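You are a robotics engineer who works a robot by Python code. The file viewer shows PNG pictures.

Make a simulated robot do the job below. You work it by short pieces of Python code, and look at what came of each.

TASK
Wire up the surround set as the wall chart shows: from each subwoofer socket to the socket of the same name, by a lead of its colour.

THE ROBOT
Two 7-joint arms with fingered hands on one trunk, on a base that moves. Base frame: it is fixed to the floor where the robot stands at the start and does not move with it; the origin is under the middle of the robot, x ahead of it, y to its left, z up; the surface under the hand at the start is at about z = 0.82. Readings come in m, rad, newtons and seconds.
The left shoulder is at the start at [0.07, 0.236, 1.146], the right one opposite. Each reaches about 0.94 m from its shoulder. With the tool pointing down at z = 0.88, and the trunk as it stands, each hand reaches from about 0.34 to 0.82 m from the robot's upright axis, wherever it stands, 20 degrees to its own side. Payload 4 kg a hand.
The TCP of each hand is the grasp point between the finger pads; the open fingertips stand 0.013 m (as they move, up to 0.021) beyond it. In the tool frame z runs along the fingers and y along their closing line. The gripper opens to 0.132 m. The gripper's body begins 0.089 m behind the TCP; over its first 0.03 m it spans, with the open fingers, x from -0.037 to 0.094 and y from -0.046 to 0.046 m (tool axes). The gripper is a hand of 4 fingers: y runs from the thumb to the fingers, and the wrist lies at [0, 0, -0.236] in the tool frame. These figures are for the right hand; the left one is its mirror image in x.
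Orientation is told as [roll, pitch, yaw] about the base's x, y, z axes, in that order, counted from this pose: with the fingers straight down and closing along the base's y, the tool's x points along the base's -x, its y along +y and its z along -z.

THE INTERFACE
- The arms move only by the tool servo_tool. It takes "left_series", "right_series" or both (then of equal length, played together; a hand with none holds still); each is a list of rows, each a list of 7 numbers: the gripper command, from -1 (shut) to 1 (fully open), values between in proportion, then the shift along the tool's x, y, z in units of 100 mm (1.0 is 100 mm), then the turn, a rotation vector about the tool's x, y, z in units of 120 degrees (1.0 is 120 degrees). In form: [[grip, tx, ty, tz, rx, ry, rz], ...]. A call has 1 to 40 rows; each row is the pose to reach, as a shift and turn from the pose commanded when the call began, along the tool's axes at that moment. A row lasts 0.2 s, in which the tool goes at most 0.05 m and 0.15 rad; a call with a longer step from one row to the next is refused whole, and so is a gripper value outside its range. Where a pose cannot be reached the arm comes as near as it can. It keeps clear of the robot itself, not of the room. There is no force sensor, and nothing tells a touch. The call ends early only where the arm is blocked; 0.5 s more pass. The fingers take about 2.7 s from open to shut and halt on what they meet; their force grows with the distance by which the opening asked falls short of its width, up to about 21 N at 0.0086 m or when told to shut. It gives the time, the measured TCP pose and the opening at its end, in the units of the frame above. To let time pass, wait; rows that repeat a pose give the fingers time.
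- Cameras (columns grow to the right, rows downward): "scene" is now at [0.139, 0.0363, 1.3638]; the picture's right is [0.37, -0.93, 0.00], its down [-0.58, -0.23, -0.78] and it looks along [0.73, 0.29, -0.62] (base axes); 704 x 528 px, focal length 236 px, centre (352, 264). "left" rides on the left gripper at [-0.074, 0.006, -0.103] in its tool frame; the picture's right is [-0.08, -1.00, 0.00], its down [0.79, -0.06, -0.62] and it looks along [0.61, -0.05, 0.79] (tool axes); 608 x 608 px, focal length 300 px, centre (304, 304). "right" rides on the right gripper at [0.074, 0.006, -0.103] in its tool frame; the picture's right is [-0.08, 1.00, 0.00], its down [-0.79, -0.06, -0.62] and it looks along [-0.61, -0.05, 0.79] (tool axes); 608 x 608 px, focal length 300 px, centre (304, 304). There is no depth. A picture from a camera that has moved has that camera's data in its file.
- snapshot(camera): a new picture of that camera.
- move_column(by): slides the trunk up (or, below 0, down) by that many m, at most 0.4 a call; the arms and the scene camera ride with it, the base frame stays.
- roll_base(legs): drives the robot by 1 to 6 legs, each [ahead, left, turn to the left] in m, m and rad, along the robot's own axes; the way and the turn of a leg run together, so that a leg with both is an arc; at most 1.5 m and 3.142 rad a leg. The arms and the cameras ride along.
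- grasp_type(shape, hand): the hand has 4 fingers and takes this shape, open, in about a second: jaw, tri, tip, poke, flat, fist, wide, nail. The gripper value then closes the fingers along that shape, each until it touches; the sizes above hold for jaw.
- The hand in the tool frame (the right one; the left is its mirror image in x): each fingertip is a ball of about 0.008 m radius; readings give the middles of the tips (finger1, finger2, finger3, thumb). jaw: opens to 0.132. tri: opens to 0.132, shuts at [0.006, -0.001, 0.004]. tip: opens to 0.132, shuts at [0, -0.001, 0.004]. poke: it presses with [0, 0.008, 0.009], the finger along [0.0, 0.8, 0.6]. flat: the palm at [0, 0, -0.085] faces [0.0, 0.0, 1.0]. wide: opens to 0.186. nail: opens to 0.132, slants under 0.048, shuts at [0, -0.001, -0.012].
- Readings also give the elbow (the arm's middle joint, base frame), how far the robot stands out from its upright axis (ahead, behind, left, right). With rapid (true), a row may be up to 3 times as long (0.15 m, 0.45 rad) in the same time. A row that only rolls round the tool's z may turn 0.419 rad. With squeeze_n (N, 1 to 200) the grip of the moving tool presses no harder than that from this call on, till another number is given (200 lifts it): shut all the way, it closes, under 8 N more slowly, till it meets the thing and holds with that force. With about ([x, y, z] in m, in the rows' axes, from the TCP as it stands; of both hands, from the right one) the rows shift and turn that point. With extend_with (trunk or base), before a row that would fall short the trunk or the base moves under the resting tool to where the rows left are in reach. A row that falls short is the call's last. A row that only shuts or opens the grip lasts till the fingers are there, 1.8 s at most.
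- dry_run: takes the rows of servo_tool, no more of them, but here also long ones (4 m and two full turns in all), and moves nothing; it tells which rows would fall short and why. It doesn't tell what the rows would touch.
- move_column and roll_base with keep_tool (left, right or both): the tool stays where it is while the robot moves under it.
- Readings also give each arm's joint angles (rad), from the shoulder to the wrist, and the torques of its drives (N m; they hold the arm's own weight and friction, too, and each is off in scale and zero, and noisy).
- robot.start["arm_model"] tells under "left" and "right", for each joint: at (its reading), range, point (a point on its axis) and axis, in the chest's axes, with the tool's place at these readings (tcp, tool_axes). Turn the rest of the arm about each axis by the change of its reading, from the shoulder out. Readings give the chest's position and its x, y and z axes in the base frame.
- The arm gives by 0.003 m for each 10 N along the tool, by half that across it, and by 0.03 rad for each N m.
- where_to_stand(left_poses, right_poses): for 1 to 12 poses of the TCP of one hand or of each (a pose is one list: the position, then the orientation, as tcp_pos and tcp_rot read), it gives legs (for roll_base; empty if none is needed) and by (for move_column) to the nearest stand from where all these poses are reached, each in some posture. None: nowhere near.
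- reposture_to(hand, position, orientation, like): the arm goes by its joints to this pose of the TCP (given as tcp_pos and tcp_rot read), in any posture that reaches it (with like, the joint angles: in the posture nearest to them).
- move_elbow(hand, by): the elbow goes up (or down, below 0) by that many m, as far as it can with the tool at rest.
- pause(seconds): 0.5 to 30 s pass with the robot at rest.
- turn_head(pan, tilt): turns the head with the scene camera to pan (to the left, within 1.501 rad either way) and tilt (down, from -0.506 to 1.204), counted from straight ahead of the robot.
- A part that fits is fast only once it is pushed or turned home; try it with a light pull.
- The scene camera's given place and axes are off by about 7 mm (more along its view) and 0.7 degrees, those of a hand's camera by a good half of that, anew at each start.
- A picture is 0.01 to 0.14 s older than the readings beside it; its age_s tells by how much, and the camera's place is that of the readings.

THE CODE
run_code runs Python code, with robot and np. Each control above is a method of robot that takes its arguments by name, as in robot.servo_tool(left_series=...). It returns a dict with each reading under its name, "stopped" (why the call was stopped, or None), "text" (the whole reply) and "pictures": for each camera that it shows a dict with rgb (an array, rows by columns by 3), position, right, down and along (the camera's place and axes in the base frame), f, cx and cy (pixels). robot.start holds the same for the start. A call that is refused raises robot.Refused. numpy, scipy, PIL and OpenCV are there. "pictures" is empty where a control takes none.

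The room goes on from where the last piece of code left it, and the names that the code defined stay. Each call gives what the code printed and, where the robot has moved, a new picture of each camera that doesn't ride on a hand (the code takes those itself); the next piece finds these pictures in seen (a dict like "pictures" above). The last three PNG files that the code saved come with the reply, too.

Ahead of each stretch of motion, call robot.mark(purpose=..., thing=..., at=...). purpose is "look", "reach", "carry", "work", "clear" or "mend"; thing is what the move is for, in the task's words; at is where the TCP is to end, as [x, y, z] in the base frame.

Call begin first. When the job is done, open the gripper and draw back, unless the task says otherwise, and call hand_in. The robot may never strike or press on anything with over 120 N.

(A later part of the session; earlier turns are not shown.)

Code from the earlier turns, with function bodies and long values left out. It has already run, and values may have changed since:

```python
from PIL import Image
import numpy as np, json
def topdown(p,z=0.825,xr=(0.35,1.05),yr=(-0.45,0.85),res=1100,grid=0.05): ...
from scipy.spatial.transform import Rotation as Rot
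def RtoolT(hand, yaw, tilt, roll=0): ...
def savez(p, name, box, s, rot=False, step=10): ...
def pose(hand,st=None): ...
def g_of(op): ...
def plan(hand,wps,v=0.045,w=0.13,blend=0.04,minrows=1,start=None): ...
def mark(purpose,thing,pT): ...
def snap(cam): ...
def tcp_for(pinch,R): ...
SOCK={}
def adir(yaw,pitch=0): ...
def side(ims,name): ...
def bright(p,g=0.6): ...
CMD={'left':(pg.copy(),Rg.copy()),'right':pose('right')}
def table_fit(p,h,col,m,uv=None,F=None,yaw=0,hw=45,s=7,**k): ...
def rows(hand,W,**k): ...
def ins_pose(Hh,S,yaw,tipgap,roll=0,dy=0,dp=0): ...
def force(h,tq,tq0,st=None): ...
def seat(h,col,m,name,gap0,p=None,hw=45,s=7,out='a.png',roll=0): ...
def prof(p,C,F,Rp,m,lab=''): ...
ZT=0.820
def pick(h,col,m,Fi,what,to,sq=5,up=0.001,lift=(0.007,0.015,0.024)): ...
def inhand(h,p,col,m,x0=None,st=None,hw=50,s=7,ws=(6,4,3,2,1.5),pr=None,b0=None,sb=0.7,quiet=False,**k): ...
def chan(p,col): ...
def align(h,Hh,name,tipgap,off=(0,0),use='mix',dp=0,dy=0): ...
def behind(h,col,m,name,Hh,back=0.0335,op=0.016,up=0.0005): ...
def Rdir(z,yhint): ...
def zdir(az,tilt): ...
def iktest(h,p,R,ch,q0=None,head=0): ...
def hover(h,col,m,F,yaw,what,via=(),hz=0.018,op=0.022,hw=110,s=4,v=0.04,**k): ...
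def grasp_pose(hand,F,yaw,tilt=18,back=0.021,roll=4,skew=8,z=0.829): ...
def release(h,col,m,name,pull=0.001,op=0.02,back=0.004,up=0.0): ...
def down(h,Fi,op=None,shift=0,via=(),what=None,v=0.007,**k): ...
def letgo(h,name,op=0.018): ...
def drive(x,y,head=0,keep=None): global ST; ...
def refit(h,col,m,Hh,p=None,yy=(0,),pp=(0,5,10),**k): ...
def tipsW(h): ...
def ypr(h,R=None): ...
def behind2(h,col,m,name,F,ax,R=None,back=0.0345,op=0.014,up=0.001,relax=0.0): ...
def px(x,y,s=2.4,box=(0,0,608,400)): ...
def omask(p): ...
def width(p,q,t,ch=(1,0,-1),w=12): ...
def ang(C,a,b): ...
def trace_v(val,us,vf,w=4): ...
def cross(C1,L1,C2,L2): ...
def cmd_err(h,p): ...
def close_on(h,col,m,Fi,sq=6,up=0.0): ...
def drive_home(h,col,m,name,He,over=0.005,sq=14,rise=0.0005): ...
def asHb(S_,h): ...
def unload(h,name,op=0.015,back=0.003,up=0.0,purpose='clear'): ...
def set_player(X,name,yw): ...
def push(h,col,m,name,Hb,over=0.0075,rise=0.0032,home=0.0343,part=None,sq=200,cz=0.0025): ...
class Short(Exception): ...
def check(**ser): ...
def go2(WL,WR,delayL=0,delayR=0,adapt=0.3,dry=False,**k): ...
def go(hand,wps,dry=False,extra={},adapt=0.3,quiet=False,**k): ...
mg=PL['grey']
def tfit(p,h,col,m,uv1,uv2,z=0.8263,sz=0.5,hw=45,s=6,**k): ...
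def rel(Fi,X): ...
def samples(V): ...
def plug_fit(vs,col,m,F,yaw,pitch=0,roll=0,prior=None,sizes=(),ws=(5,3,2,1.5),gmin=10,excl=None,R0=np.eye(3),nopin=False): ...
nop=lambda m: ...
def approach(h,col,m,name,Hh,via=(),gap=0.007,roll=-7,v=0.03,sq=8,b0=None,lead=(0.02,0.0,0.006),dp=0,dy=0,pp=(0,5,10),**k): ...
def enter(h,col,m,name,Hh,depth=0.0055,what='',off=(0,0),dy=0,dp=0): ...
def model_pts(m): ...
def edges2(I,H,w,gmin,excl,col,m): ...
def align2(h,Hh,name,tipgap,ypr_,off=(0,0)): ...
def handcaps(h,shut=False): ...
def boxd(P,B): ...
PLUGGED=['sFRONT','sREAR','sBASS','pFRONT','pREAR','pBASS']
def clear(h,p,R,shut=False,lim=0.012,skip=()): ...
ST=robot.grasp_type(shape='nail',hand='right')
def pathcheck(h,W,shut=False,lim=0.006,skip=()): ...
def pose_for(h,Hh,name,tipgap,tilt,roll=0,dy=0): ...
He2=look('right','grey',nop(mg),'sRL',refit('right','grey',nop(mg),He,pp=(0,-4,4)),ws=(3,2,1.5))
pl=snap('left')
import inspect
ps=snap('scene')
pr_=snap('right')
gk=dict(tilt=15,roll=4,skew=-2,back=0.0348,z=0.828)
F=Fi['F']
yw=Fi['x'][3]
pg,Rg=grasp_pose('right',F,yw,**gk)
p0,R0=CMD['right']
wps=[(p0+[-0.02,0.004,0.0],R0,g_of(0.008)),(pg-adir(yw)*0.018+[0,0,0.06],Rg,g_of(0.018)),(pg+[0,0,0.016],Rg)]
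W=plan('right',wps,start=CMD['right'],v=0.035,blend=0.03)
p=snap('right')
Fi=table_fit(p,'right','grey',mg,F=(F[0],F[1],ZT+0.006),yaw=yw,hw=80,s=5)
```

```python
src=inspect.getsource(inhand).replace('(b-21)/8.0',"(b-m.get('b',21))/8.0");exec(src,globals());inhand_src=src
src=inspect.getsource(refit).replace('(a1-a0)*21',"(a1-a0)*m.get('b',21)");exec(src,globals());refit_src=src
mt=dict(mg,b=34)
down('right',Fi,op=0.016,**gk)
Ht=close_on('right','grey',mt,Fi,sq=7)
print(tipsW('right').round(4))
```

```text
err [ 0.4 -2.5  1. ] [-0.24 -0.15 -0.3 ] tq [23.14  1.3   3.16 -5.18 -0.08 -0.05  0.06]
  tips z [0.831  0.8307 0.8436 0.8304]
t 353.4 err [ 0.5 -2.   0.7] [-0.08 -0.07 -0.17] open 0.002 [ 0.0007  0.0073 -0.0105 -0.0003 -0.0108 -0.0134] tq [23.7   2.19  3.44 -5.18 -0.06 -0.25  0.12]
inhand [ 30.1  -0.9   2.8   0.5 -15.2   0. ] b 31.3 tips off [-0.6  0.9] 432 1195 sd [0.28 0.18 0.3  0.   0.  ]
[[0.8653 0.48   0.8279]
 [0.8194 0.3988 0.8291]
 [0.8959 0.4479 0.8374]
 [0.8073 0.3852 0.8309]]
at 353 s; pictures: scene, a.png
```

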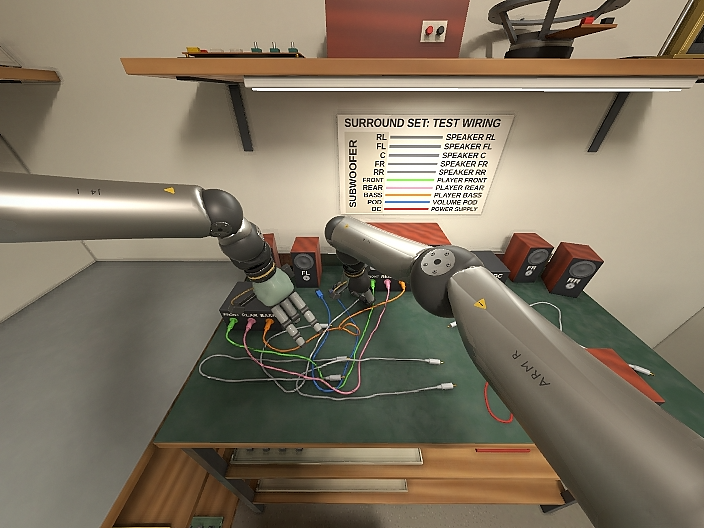

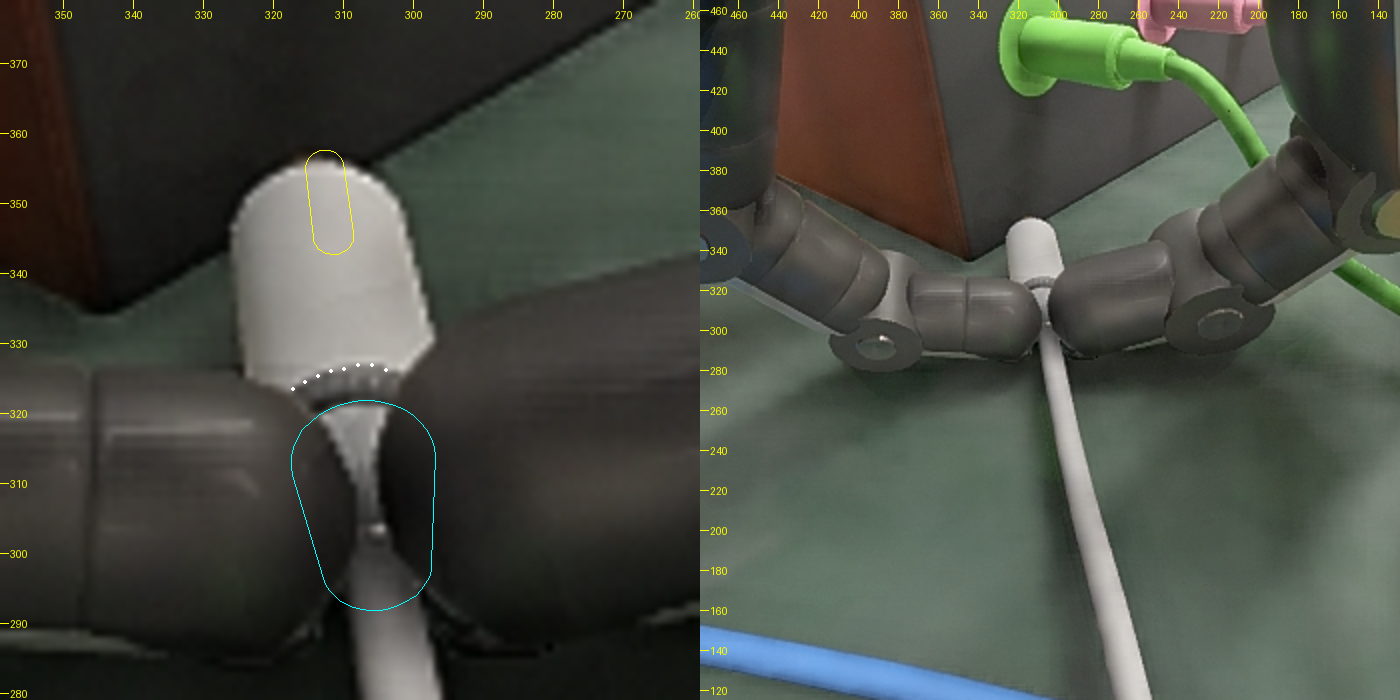

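```python
inhand_src=inhand_src.replace("m.get('b',21)","m.get('hold',21)");exec(inhand_src,globals())
refit_src=refit_src.replace("m.get('b',21)","m.get('hold',21)");exec(refit_src,globals())
mt=dict(nop(mg),hold=34)
x0=np.array([33,-1,-1,1,-15,0.])
Ht=refit('right','grey',mt,dict(x=x0),p=Ht['pic'],pp=(-3,0,3))
```

```text
inhand [ 33.4   0.   -0.4   2.6 -14.4   0. ] b 35.3 tips off [-0.3  3.6] 84 85 sd [0.63 0.05 0.54 0.3  0.3 ]
at 353 s; pictures: a.png
```

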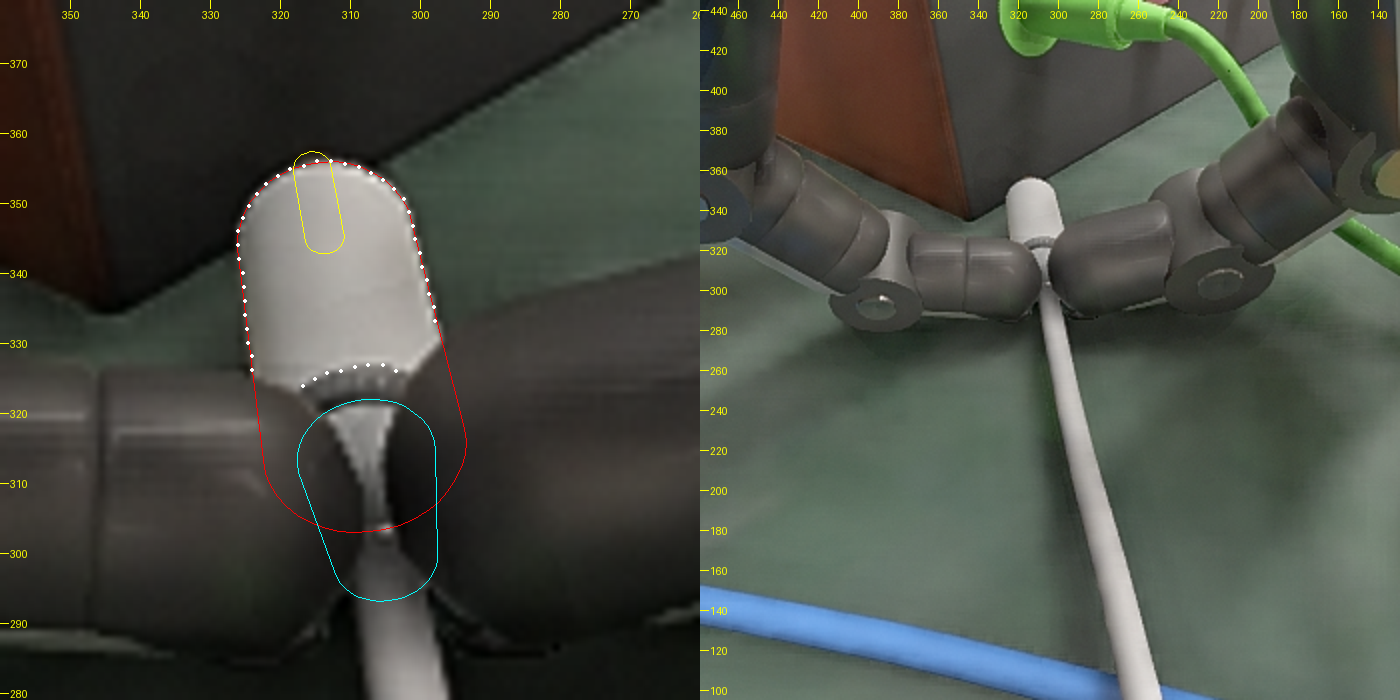

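```python
p,R=CMD['right'];mark('carry','grey lead to subwoofer RL',SOCK['sRL']-[0.05,0,0.01])
W=[(p+[-0.001,0.001,0.004],R,-1),(p+[-0.004,0.005,0.012],R,-1),(p+[-0.008,0.009,0.022],R,-1),(p+[-0.011,0.011,0.032],R,-1),(p+[-0.013,0.012,0.04],R,-1)]
rows('right',W,squeeze_n=16)
Ht=refit('right','grey',mt,Ht,pp=(-12,-6,0,6,12))
```

```text
t 354.9 err [-0.5 -0.4  0.9] [-0.16 -0.15 -0.23] open 0.0002 [ 0.001   0.0063 -0.01   -0.0003 -0.0108 -0.0134] tq [24.3   2.32  4.06 -5.51 -0.1  -0.31  0.  ]
inhand [ 32.9  -0.8   2.    1.4 -10.8   0. ] b 34.1 tips off [-0.6  3.2] 89 89 sd [0.56 0.05 0.47 0.28 0.3 ]
at 355 s; pictures: scene, a.png
```

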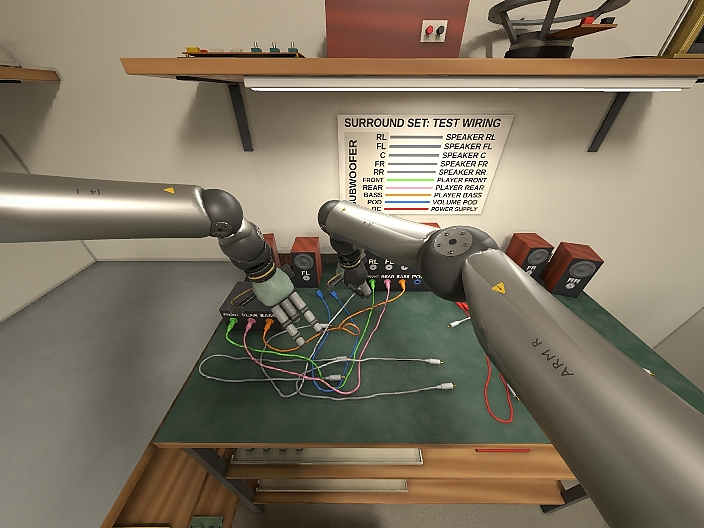

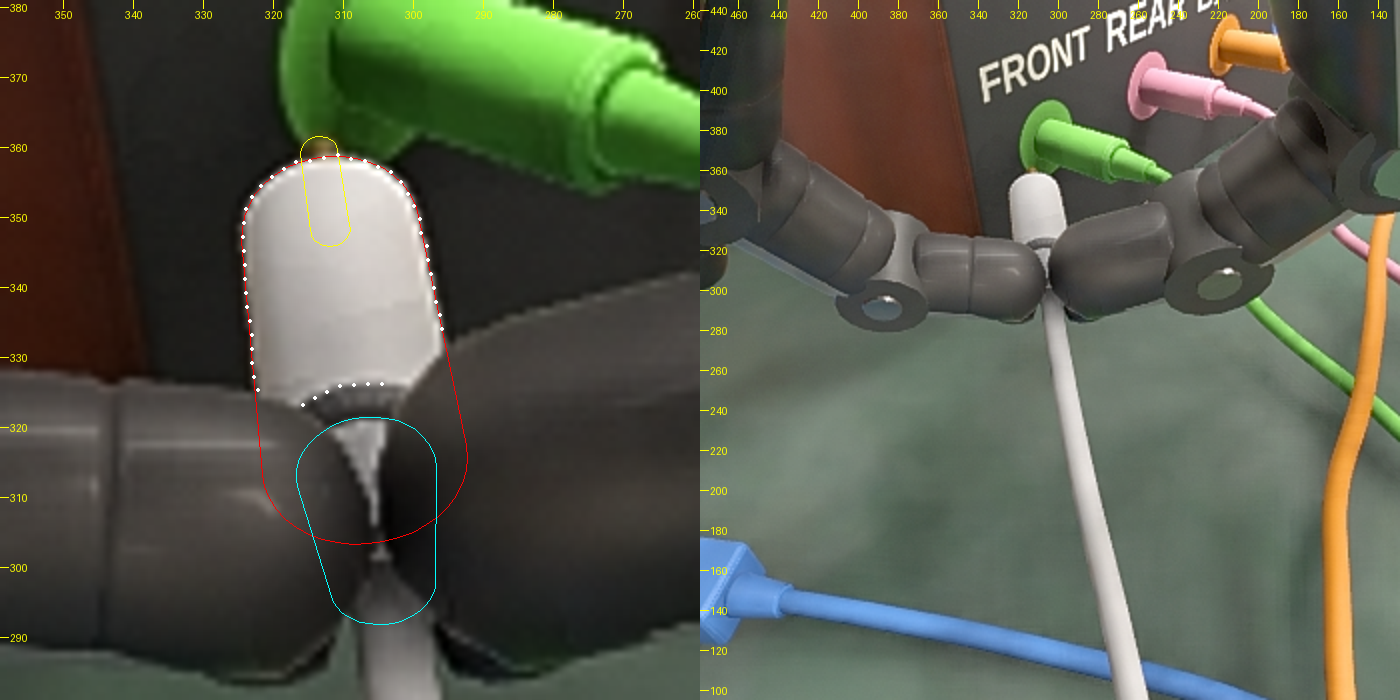

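```python
p,R=CMD['right'];p1,R1_=ins_pose(Ht,SOCK['sRL'],0,0.006,roll=0);print(p1,ypr('right',R1_),clear('right',p1,R1_,True))
Rm=Rot.from_rotvec(0.45*Rot.from_matrix(R1_@R.T).as_rotvec()).as_matrix()@R
Ha=approach('right','grey',mt,'sRL',Ht,via=[(np.array([0.798,0.388,0.905]),Rm)],gap=0.006,roll=0,sq=16,lead=(0.008,0.004,0.002),pp=(0,4,8),v=0.025)
```

```text
[0.802  0.3549 0.9168] [-1.3 10.8  0.2] []
right t 357.6 p [0.8026 0.3546 0.9173] open 0.0002 q [ 1.93  0.04 -2.12  0.96 -1.2   0.45  0.99] elb [0.49 0.2  1.25] stopped None
  err [ 0.6 -0.3  0.5] [ 0.22  0.06 -0.32] tq [24.4   2.78  5.   -6.35 -0.03 -0.27  0.03]
  ypr [-1.6 10.8  0.5]
inhand [33.8 -1.4  2.3  0.3 -9.2  0. ] b 34.9 tips off [-0.7  4.1] 84 88 sd [0.58 0.06 0.48 0.32 0.33]
inhand [33.8 -1.4  2.3  0.3 -9.3  0. ] b 34.8 tips off [-0.7  4.1] 84 88 sd [0.58 0.06 0.48 0.32 0.33]
ring [0.8499 0.3532 0.9259] share 0.78 | tip->hole by size [ 4.9  0.7 -0. ] by plane [ 5.9  0.6 -0.6] plug yaw/pitch [-1.4  1.6]
at 358 s; pictures: scene, a.png
```

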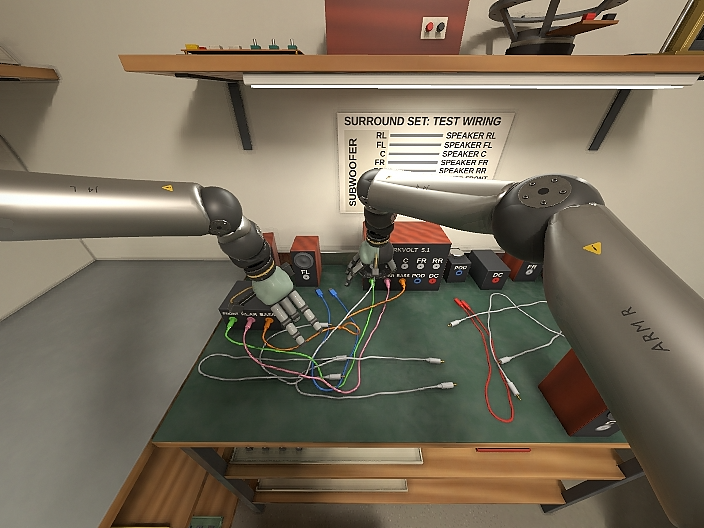

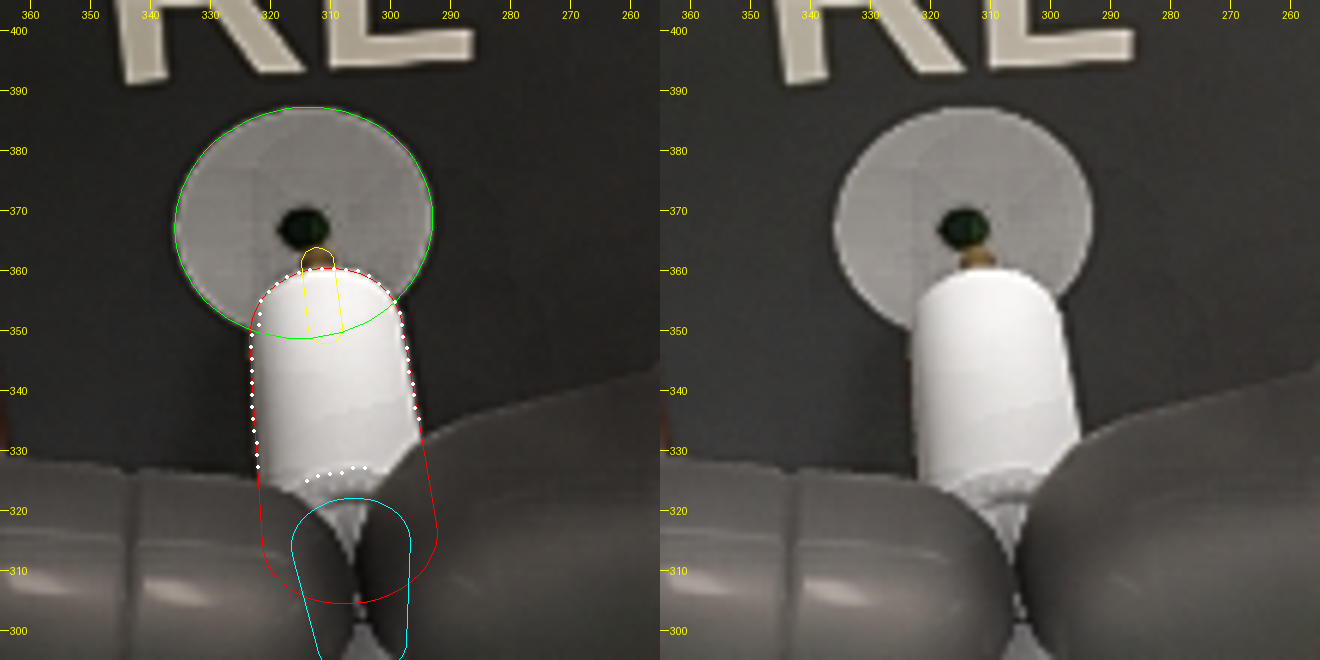

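```python
He=enter('right','grey',mt,'sRL',Ha,depth=0.007,what='grey plug into subwoofer RL')
```

```text
t 359.5 err [-0.8 -0.3 -0.6] [ 0.    0.2  -0.09] open 0.0002 [ 0.      0.0062 -0.0104 -0.0003 -0.0108 -0.0134] tq [26.13  4.4   4.15 -7.72  0.77 -1.11  0.12]
  force [ 4.6 -0.3  0.5]
inhand [33.5 -1.7  2.3 -0.2 -9.2  0. ] b 34.5 tips off [-0.7  4.2] 71 75 sd [0.69 0.08 0.57 0.4  0.37]
inhand [33.5 -1.7  2.3 -0.2 -9.2  0. ] b 34.5 tips off [-0.7  4.2] 71 75 sd [0.69 0.08 0.57 0.4  0.36]
ring [0.8501 0.3528 0.9261] share 0.75 | tip->hole by size [-5.6 -0.1  0.2] by plane [-4.8 -0.2 -0.3] plug yaw/pitch [-0.4 -0.1]
at 359 s; pictures: scene, a.png
```

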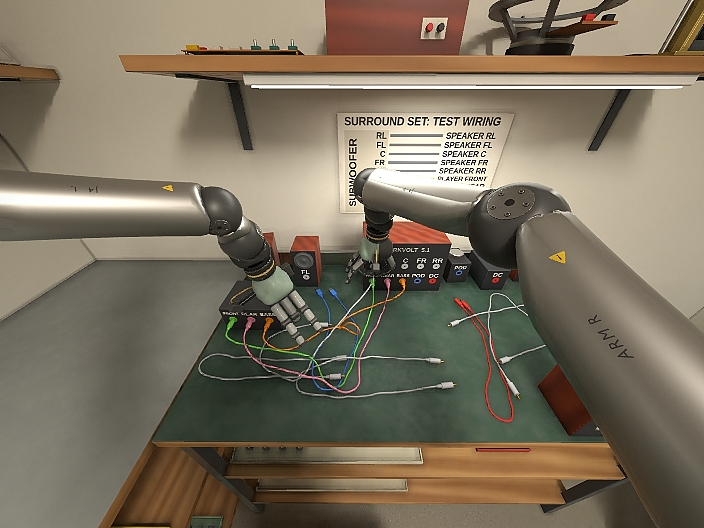

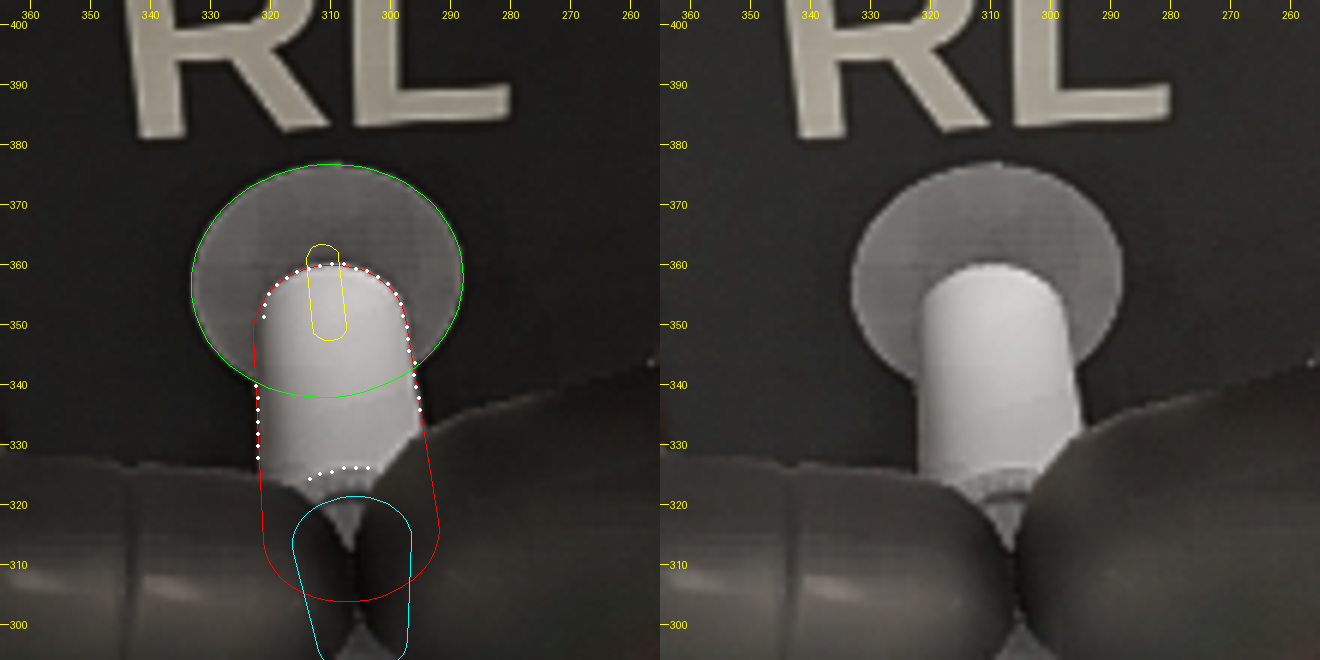

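```python
S_=drive_home('right','grey',mt,'sRL',He,over=0.0062,sq=200,rise=0.0)
```

```text
t 360.8 err [-5.8  0.  -1.2] [ 0.06  0.54 -0.19] open 0.0002 [ 0.      0.0062 -0.0104 -0.0008 -0.0102 -0.0115] tq [ 29.72   5.16   2.52 -12.     3.03  -2.97  -0.02]
  force [16.2  0.3  2.6]
gap -0.3 mm yaw/pitch [-2.6  0.6] 61 77 ring moved [-0.6 -0.9  1.9] share 0.75 tips [-33.5   0.3   2.9]
at 361 s; pictures: scene, b.png
```

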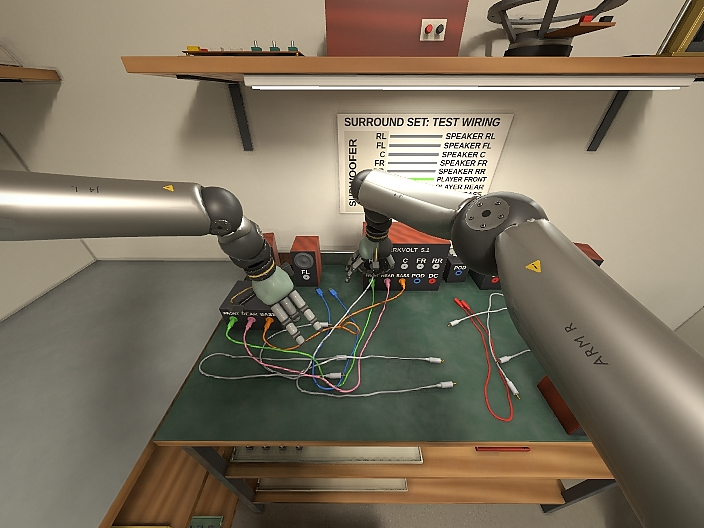

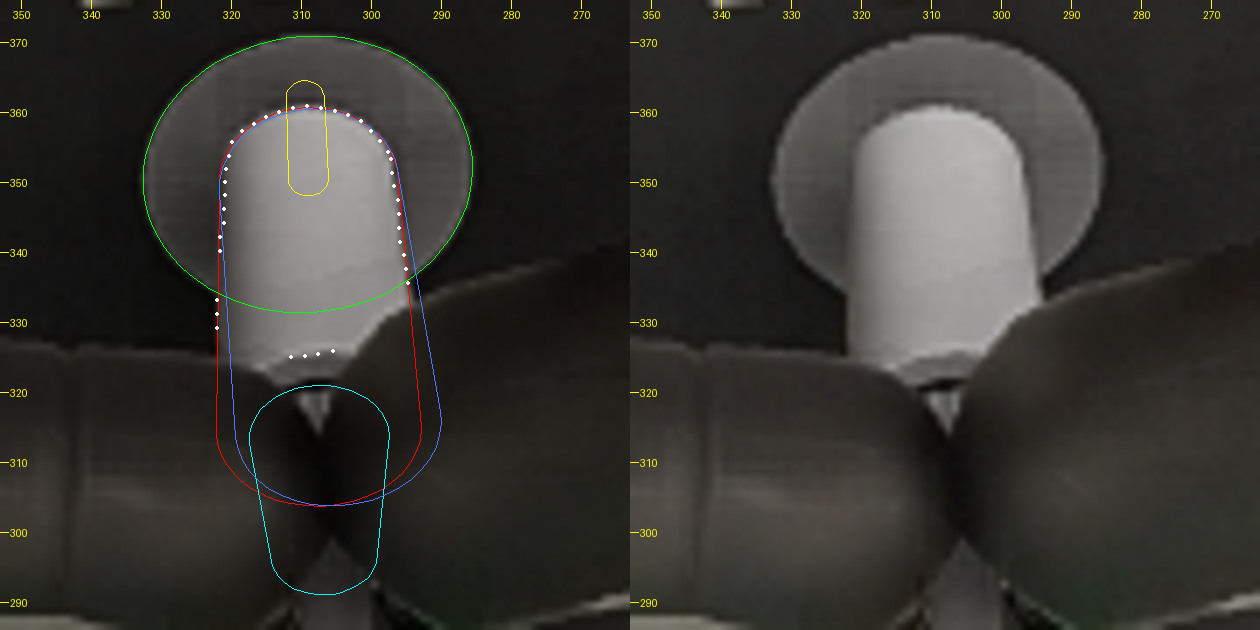

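```python
S_=release('right','grey',mt,'sRL',pull=0.001,op=0.016,back=0.003,up=0.012);PLUGGED.append('sRL')
pl=snap('left');savez(bright(pl,0.8),'l.png',(0,0,608,608),1.5,True,50)
topdown(snap('scene'),xr=(0.38,1.0),yr=(0.1,0.85),res=1700).save('t.png')
```

```text
t 361.6 err [ 1.  -0.3 -0.6] [ 0.    0.14 -0.2 ] open 0.0002 [ 0.      0.0062 -0.0104 -0.0008 -0.0102 -0.0115] tq [26.35  3.92  4.2  -7.    0.46 -0.54  0.05]
  pull force [1.9 0.2 1.3]
t 363.2 err [ 1.4 -0.6 -0.9] [ 0.    0.03 -0.2 ] open 0.0165 [ 0.0001  0.0159 -0.0108  0.0004 -0.0174 -0.013 ] tq [24.49  2.7   3.7  -6.87 -0.02 -0.08  0.03]
gap -0.1 mm yaw/pitch [-1.   0.7] 118 148 ring moved [-0.6 -0.6  1.2] share 0.74 tips [-37.8   0.7  15.5]
at 363 s; pictures: scene, b.png, l.png, t.png
```

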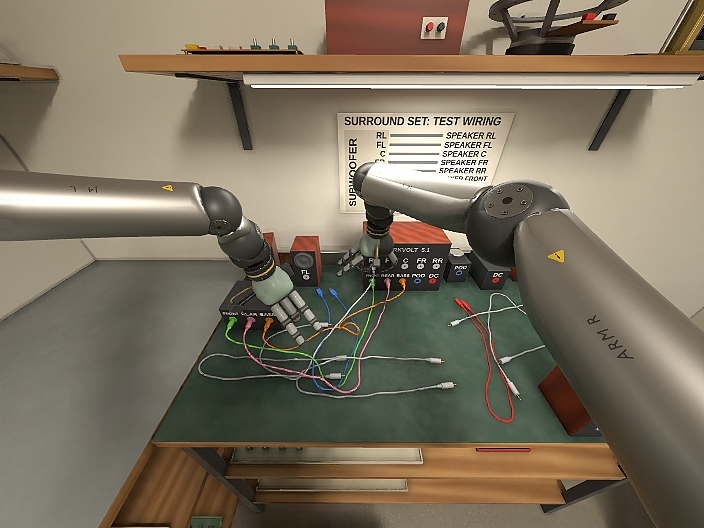

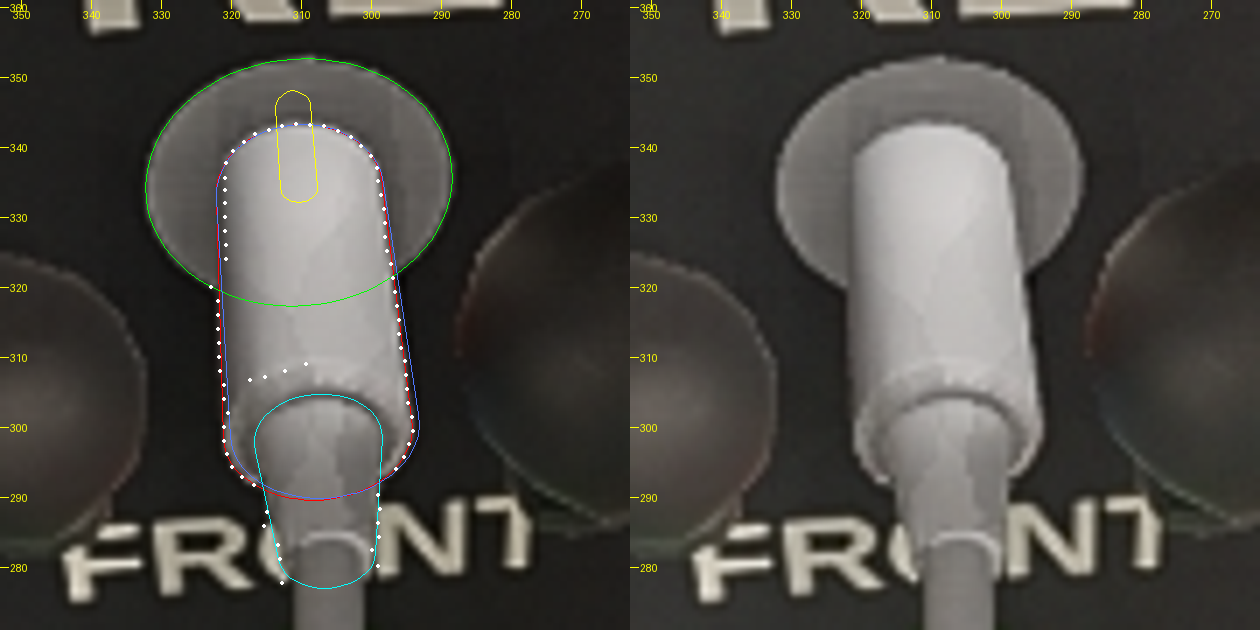

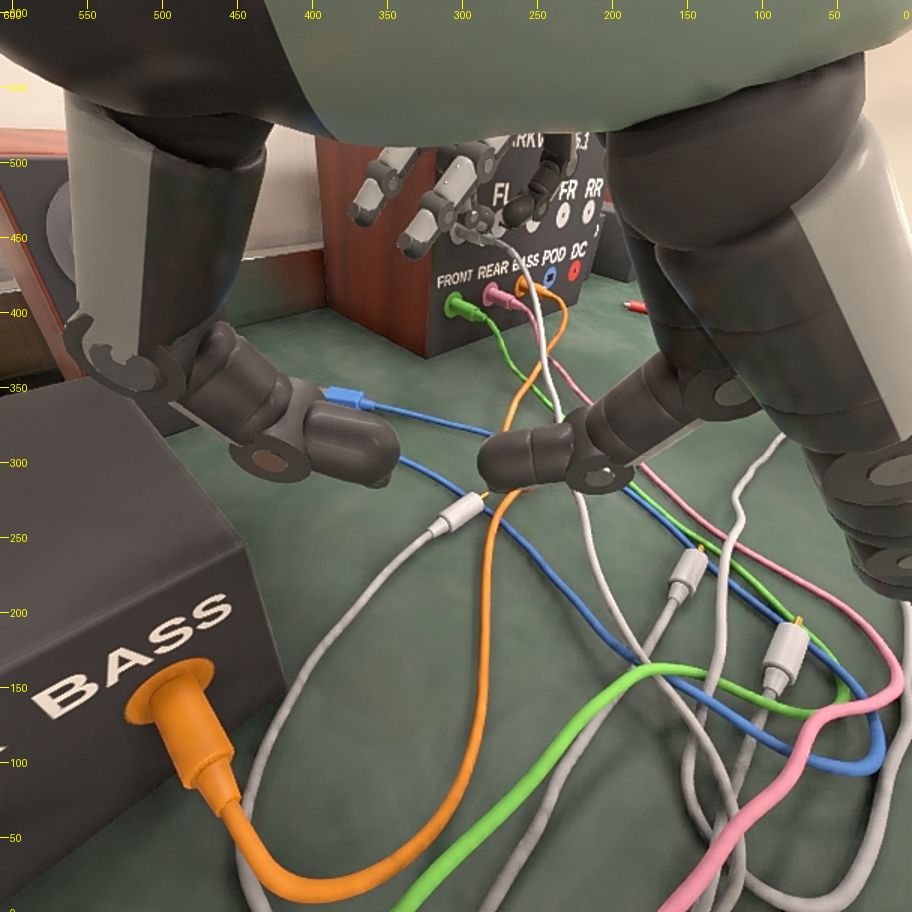

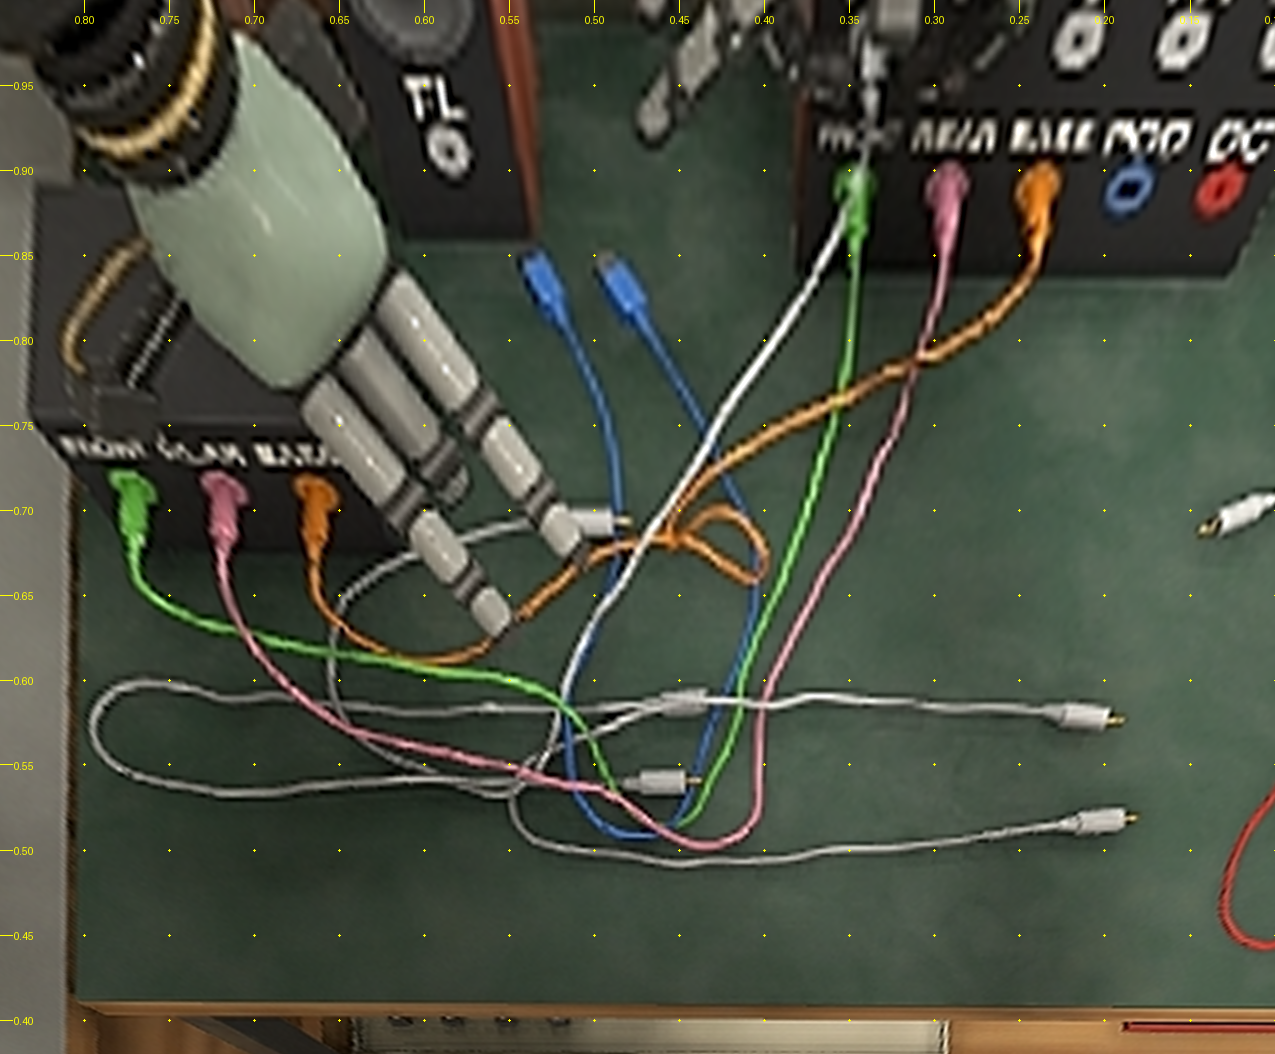

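```python
savez(bright(pl,0.8),'l.png',(0,0,300,300),4,True,20)
Fi=tfit(pl,'left','grey',mg,(288,277),(311,257));Fi['im'].save('a.png')
F2a=tfit(pl,'left','grey',mg,(143,241),(155,214));F2b=tfit(pl,'left','grey',mg,(78,190),(88,161));side([Fi['im'],F2a['im'],F2b['im']],'a.png')
```

```text
grey [698.6 488.7 826.3 -90.6   1.2   0. ] 107 114
grey [593.5 432.2 826.3 -85.7   1.4  -0. ] 96 106
grey [544.6 442.7 826.4 -89.5   4.1  -0. ] 125 140
at 363 s; pictures: l.png, a.png
```

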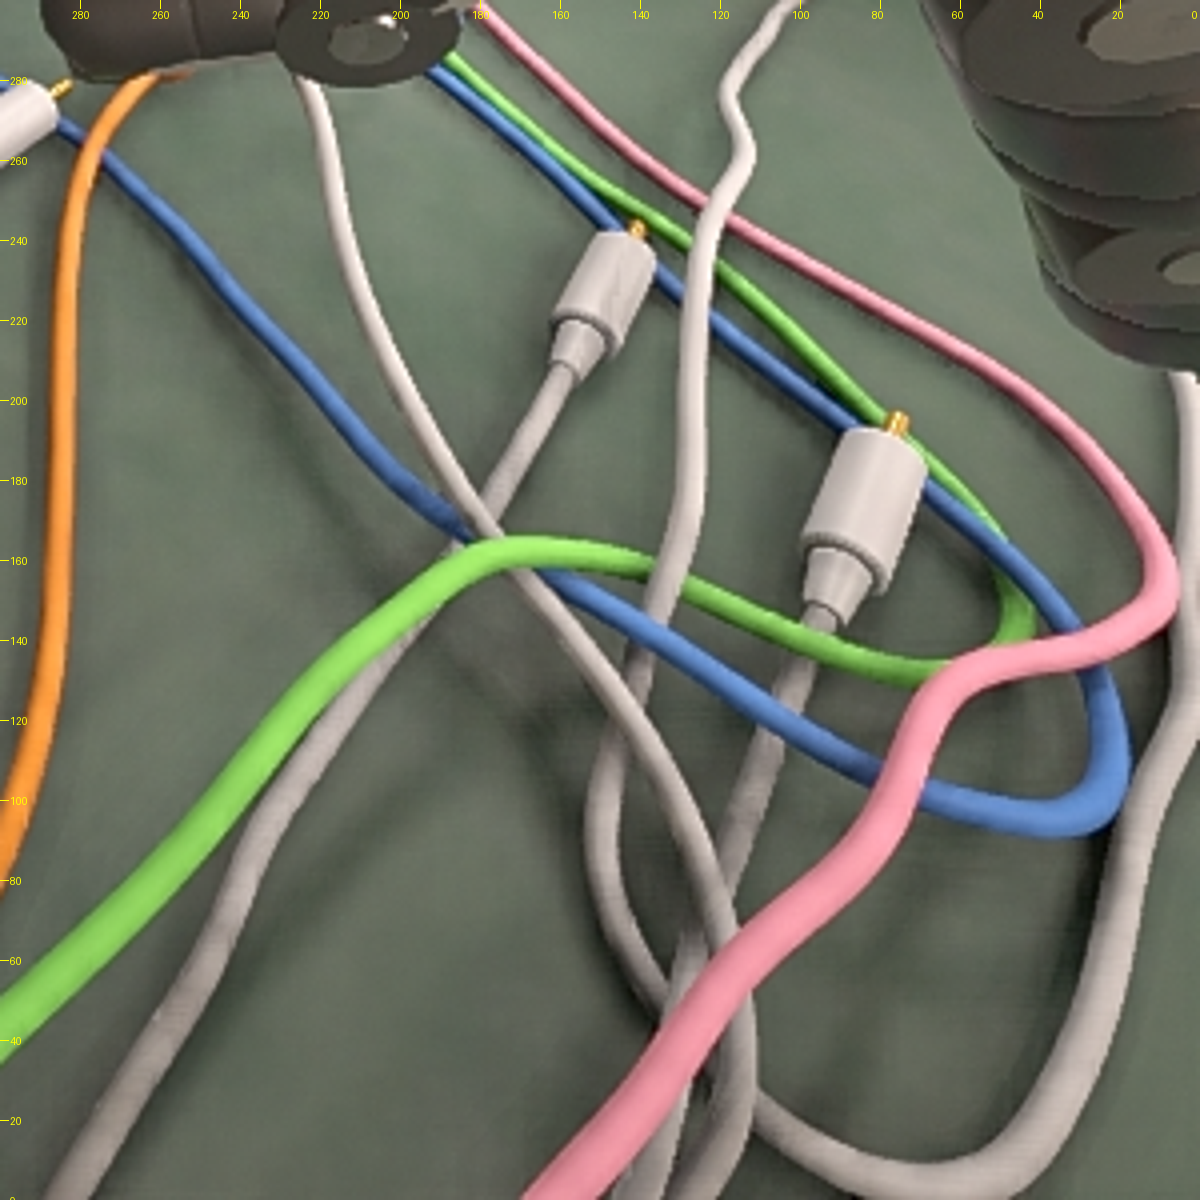

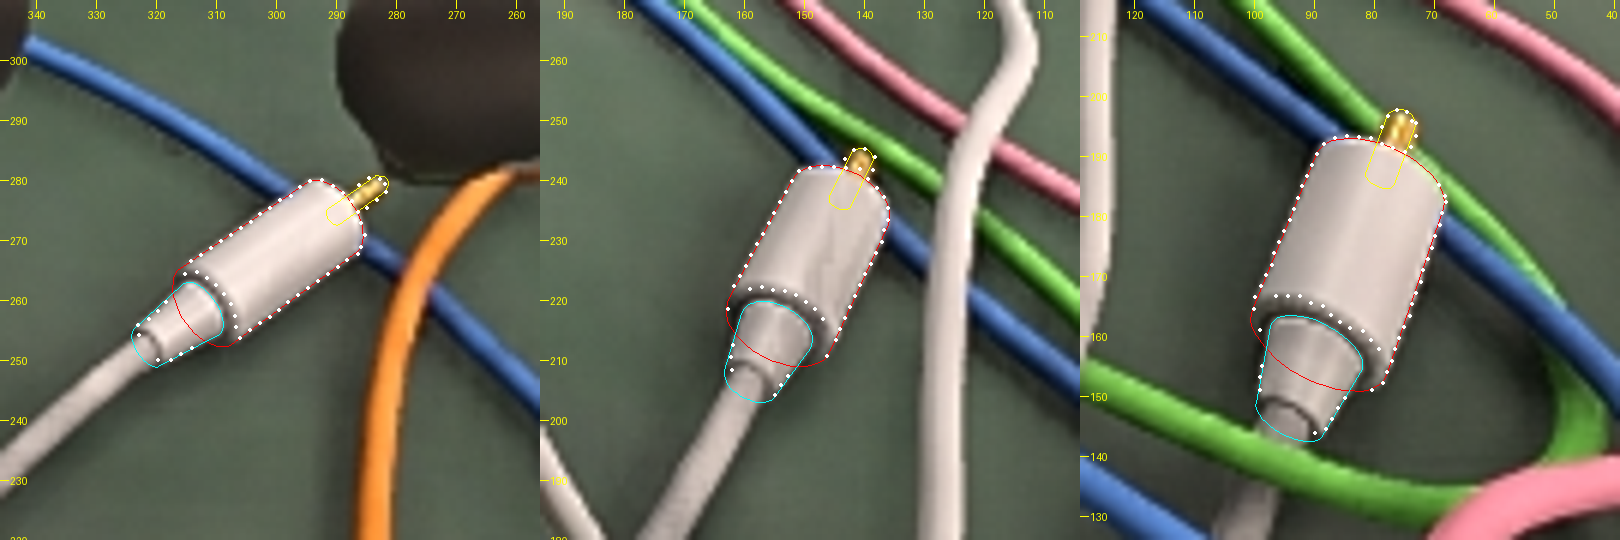

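```python
F=Fi['F'];yw=Fi['x'][3]
for t_,sk in [(13,-28),(13,-22),(10,-22),(10,-25),(13,-32),(2,0),(2,-10)]:
    pg,Rg=grasp_pose('left',F,yw,tilt=t_,roll=4,skew=sk,back=0.0355,z=0.828);print(t_,sk,clear('left',pg,Rg,lim=0.012))
for t_,rl in [(9,-30),(9,-20),(5,-30),(9,-35)]:
    R=RtoolT('left',11.6,t_,rl);P=SOCK['RL']-adir(11.6)*0.0335;p=tcp_for(P+[0,0,0.003],R);print(t_,rl,clear('left',p,R,True,lim=0.012),clear('left',p,R,False,lim=0.012))
    P=SOCK['RL']-adir(11.6)*0.052;p=tcp_for(P+[0,0,0.003],R);print('   pre',clear('left',p,R,True,lim=0.012))
print(ST['left_fingertips'],ST['right_fingertips'],ST['left_joint angles'])
```

```text
13 -28 ['thumb-table 0', 'f2-table 1', 'rear-table 3']
13 -22 ['thumb-table 0', 'f2-table 1', 'rear-table 3', 'cam-player 3']
10 -22 ['thumb-table 0', 'f2-table 1', 'cam-player 3']
10 -25 ['thumb-table 0', 'f2-table 1', 'cam-player 7']
13 -32 ['thumb-table 0', 'f2-table 1', 'rear-table 3']
2 0 ['thumb-table 0', 'f2-table 1', 'cam-player 2']
2 -10 ['thumb-table 0', 'f2-table 1', 'cam-player 3']
9 -30 ['front-RLs 4', 'palm0-RLs 10', 'palm3-player 10'] ['front-FLs 4', 'front-RLs 6', 'rear-FLs 10', 'palm0-RLs 10', 'palm3-player 10']
   pre ['thumb-player -2', 'palm3-player 6']
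9 -20 ['front-RLs 6', 'palm0-RLs 10', 'palm1-RLs 12'] ['front-FLs -4', 'front-RLs 7', 'rear-FLs 9', 'palm0-RLs 10', 'palm1-RLs 12']
   pre ['thumb-player 1', 'front-FLs 10']
5 -30 ['front-RLs 2', 'palm0-RLs 3'] ['front-FLs 3', 'front-RLs 3', 'rear-FLs 10', 'palm0-RLs 3']
   pre ['thumb-player 3', 'palm3-player 8']
9 -35 ['front-RLs 4', 'palm0-RLs 10', 'palm3-player 4'] ['front-FLs 9', 'front-RLs 6', 'rear-FLs 11', 'palm0-RLs 10', 'palm3-player 4']
   pre ['thumb-player -3', 'palm3-player 1']
[[-0.0229, 0.1021, -0.012], [-0.0009, 0.0185, -0.0099], [0.0228, 0.1017, -0.0119], [0.0002, -0.0185, -0.0122]] [[0.023, 0.1022, -0.0113], [0.0001, 0.0159, -0.0108], [-0.0229, 0.1019, -0.0121], [0.0004, -0.0174, -0.013]] [2.183, 0.62, -2.206, 1.831, -0.925, 0.4, 0.367]
at 363 s; pictures: none, as the robot has not moved
```

```python
gk=dict(tilt=12,roll=4,skew=-26,back=0.036,z=0.828)
pg,Rg=grasp_pose('left',F,yw,**gk)
WL=plan('left',[(pg+[-0.012,0.005,0.06],Rg,g_of(0.02)),(pg+[0,0,0.017],Rg)],start=CMD['left'],v=0.03,blend=0.03);pathcheck('left',WL)
p0,R0=CMD['right']
WR=plan('right',[(p0+[-0.025,-0.005,0.03],R0),(np.array([0.60,0.27,0.98]),RtoolT('right',40,12,4))],start=CMD['right'],v=0.045,blend=0.04);pathcheck('right',WR)
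mark('reach','other plug of the grey RL lead',pg)
go2(WL,WR)
p=snap('left');Fi=table_fit(p,'left','grey',mg,F=(F[0],F[1],ZT+0.006),yaw=yw,hw=80,s=5);Fi['pic']=p
side([Fi['im'],savez(bright(p,0.8),'l.png',(0,0,608,608),1.3,True,50)],'a.png');savez(bright(snap('right'),0.8),'r.png',(0,0,608,608),1.5,True,50)
```

```text
left t 365.8 p [0.6962 0.5211 0.8347] open 0.0192 q [ 1.94  0.4  -2.2   1.53 -0.87  0.42  0.07] elb [0.47 0.77 1.25] stopped None
  err [-1.2 -0.6  0.6] [-0.25 -0.02 -0.18] tq [22.07 -1.28  7.93 -3.42  0.44  0.12  0.03]
right t 365.8 p [0.5984 0.2704 0.9798] open 0.0165 q [ 2.21  0.73 -1.96  2.   -1.2   0.39  0.62] elb [ 0.39 -0.02  1.3 ] stopped None
  err [-1.6  0.4 -0.2] [-0.08  0.15 -0.08] tq [16.34 -2.24  8.25 -5.26  0.21 -0.05  0.08]
grey [698.5 488.2 825.9 -90.1  -0.   -0. ] 142 156
at 366 s; pictures: scene, l.png, a.png, r.png
```

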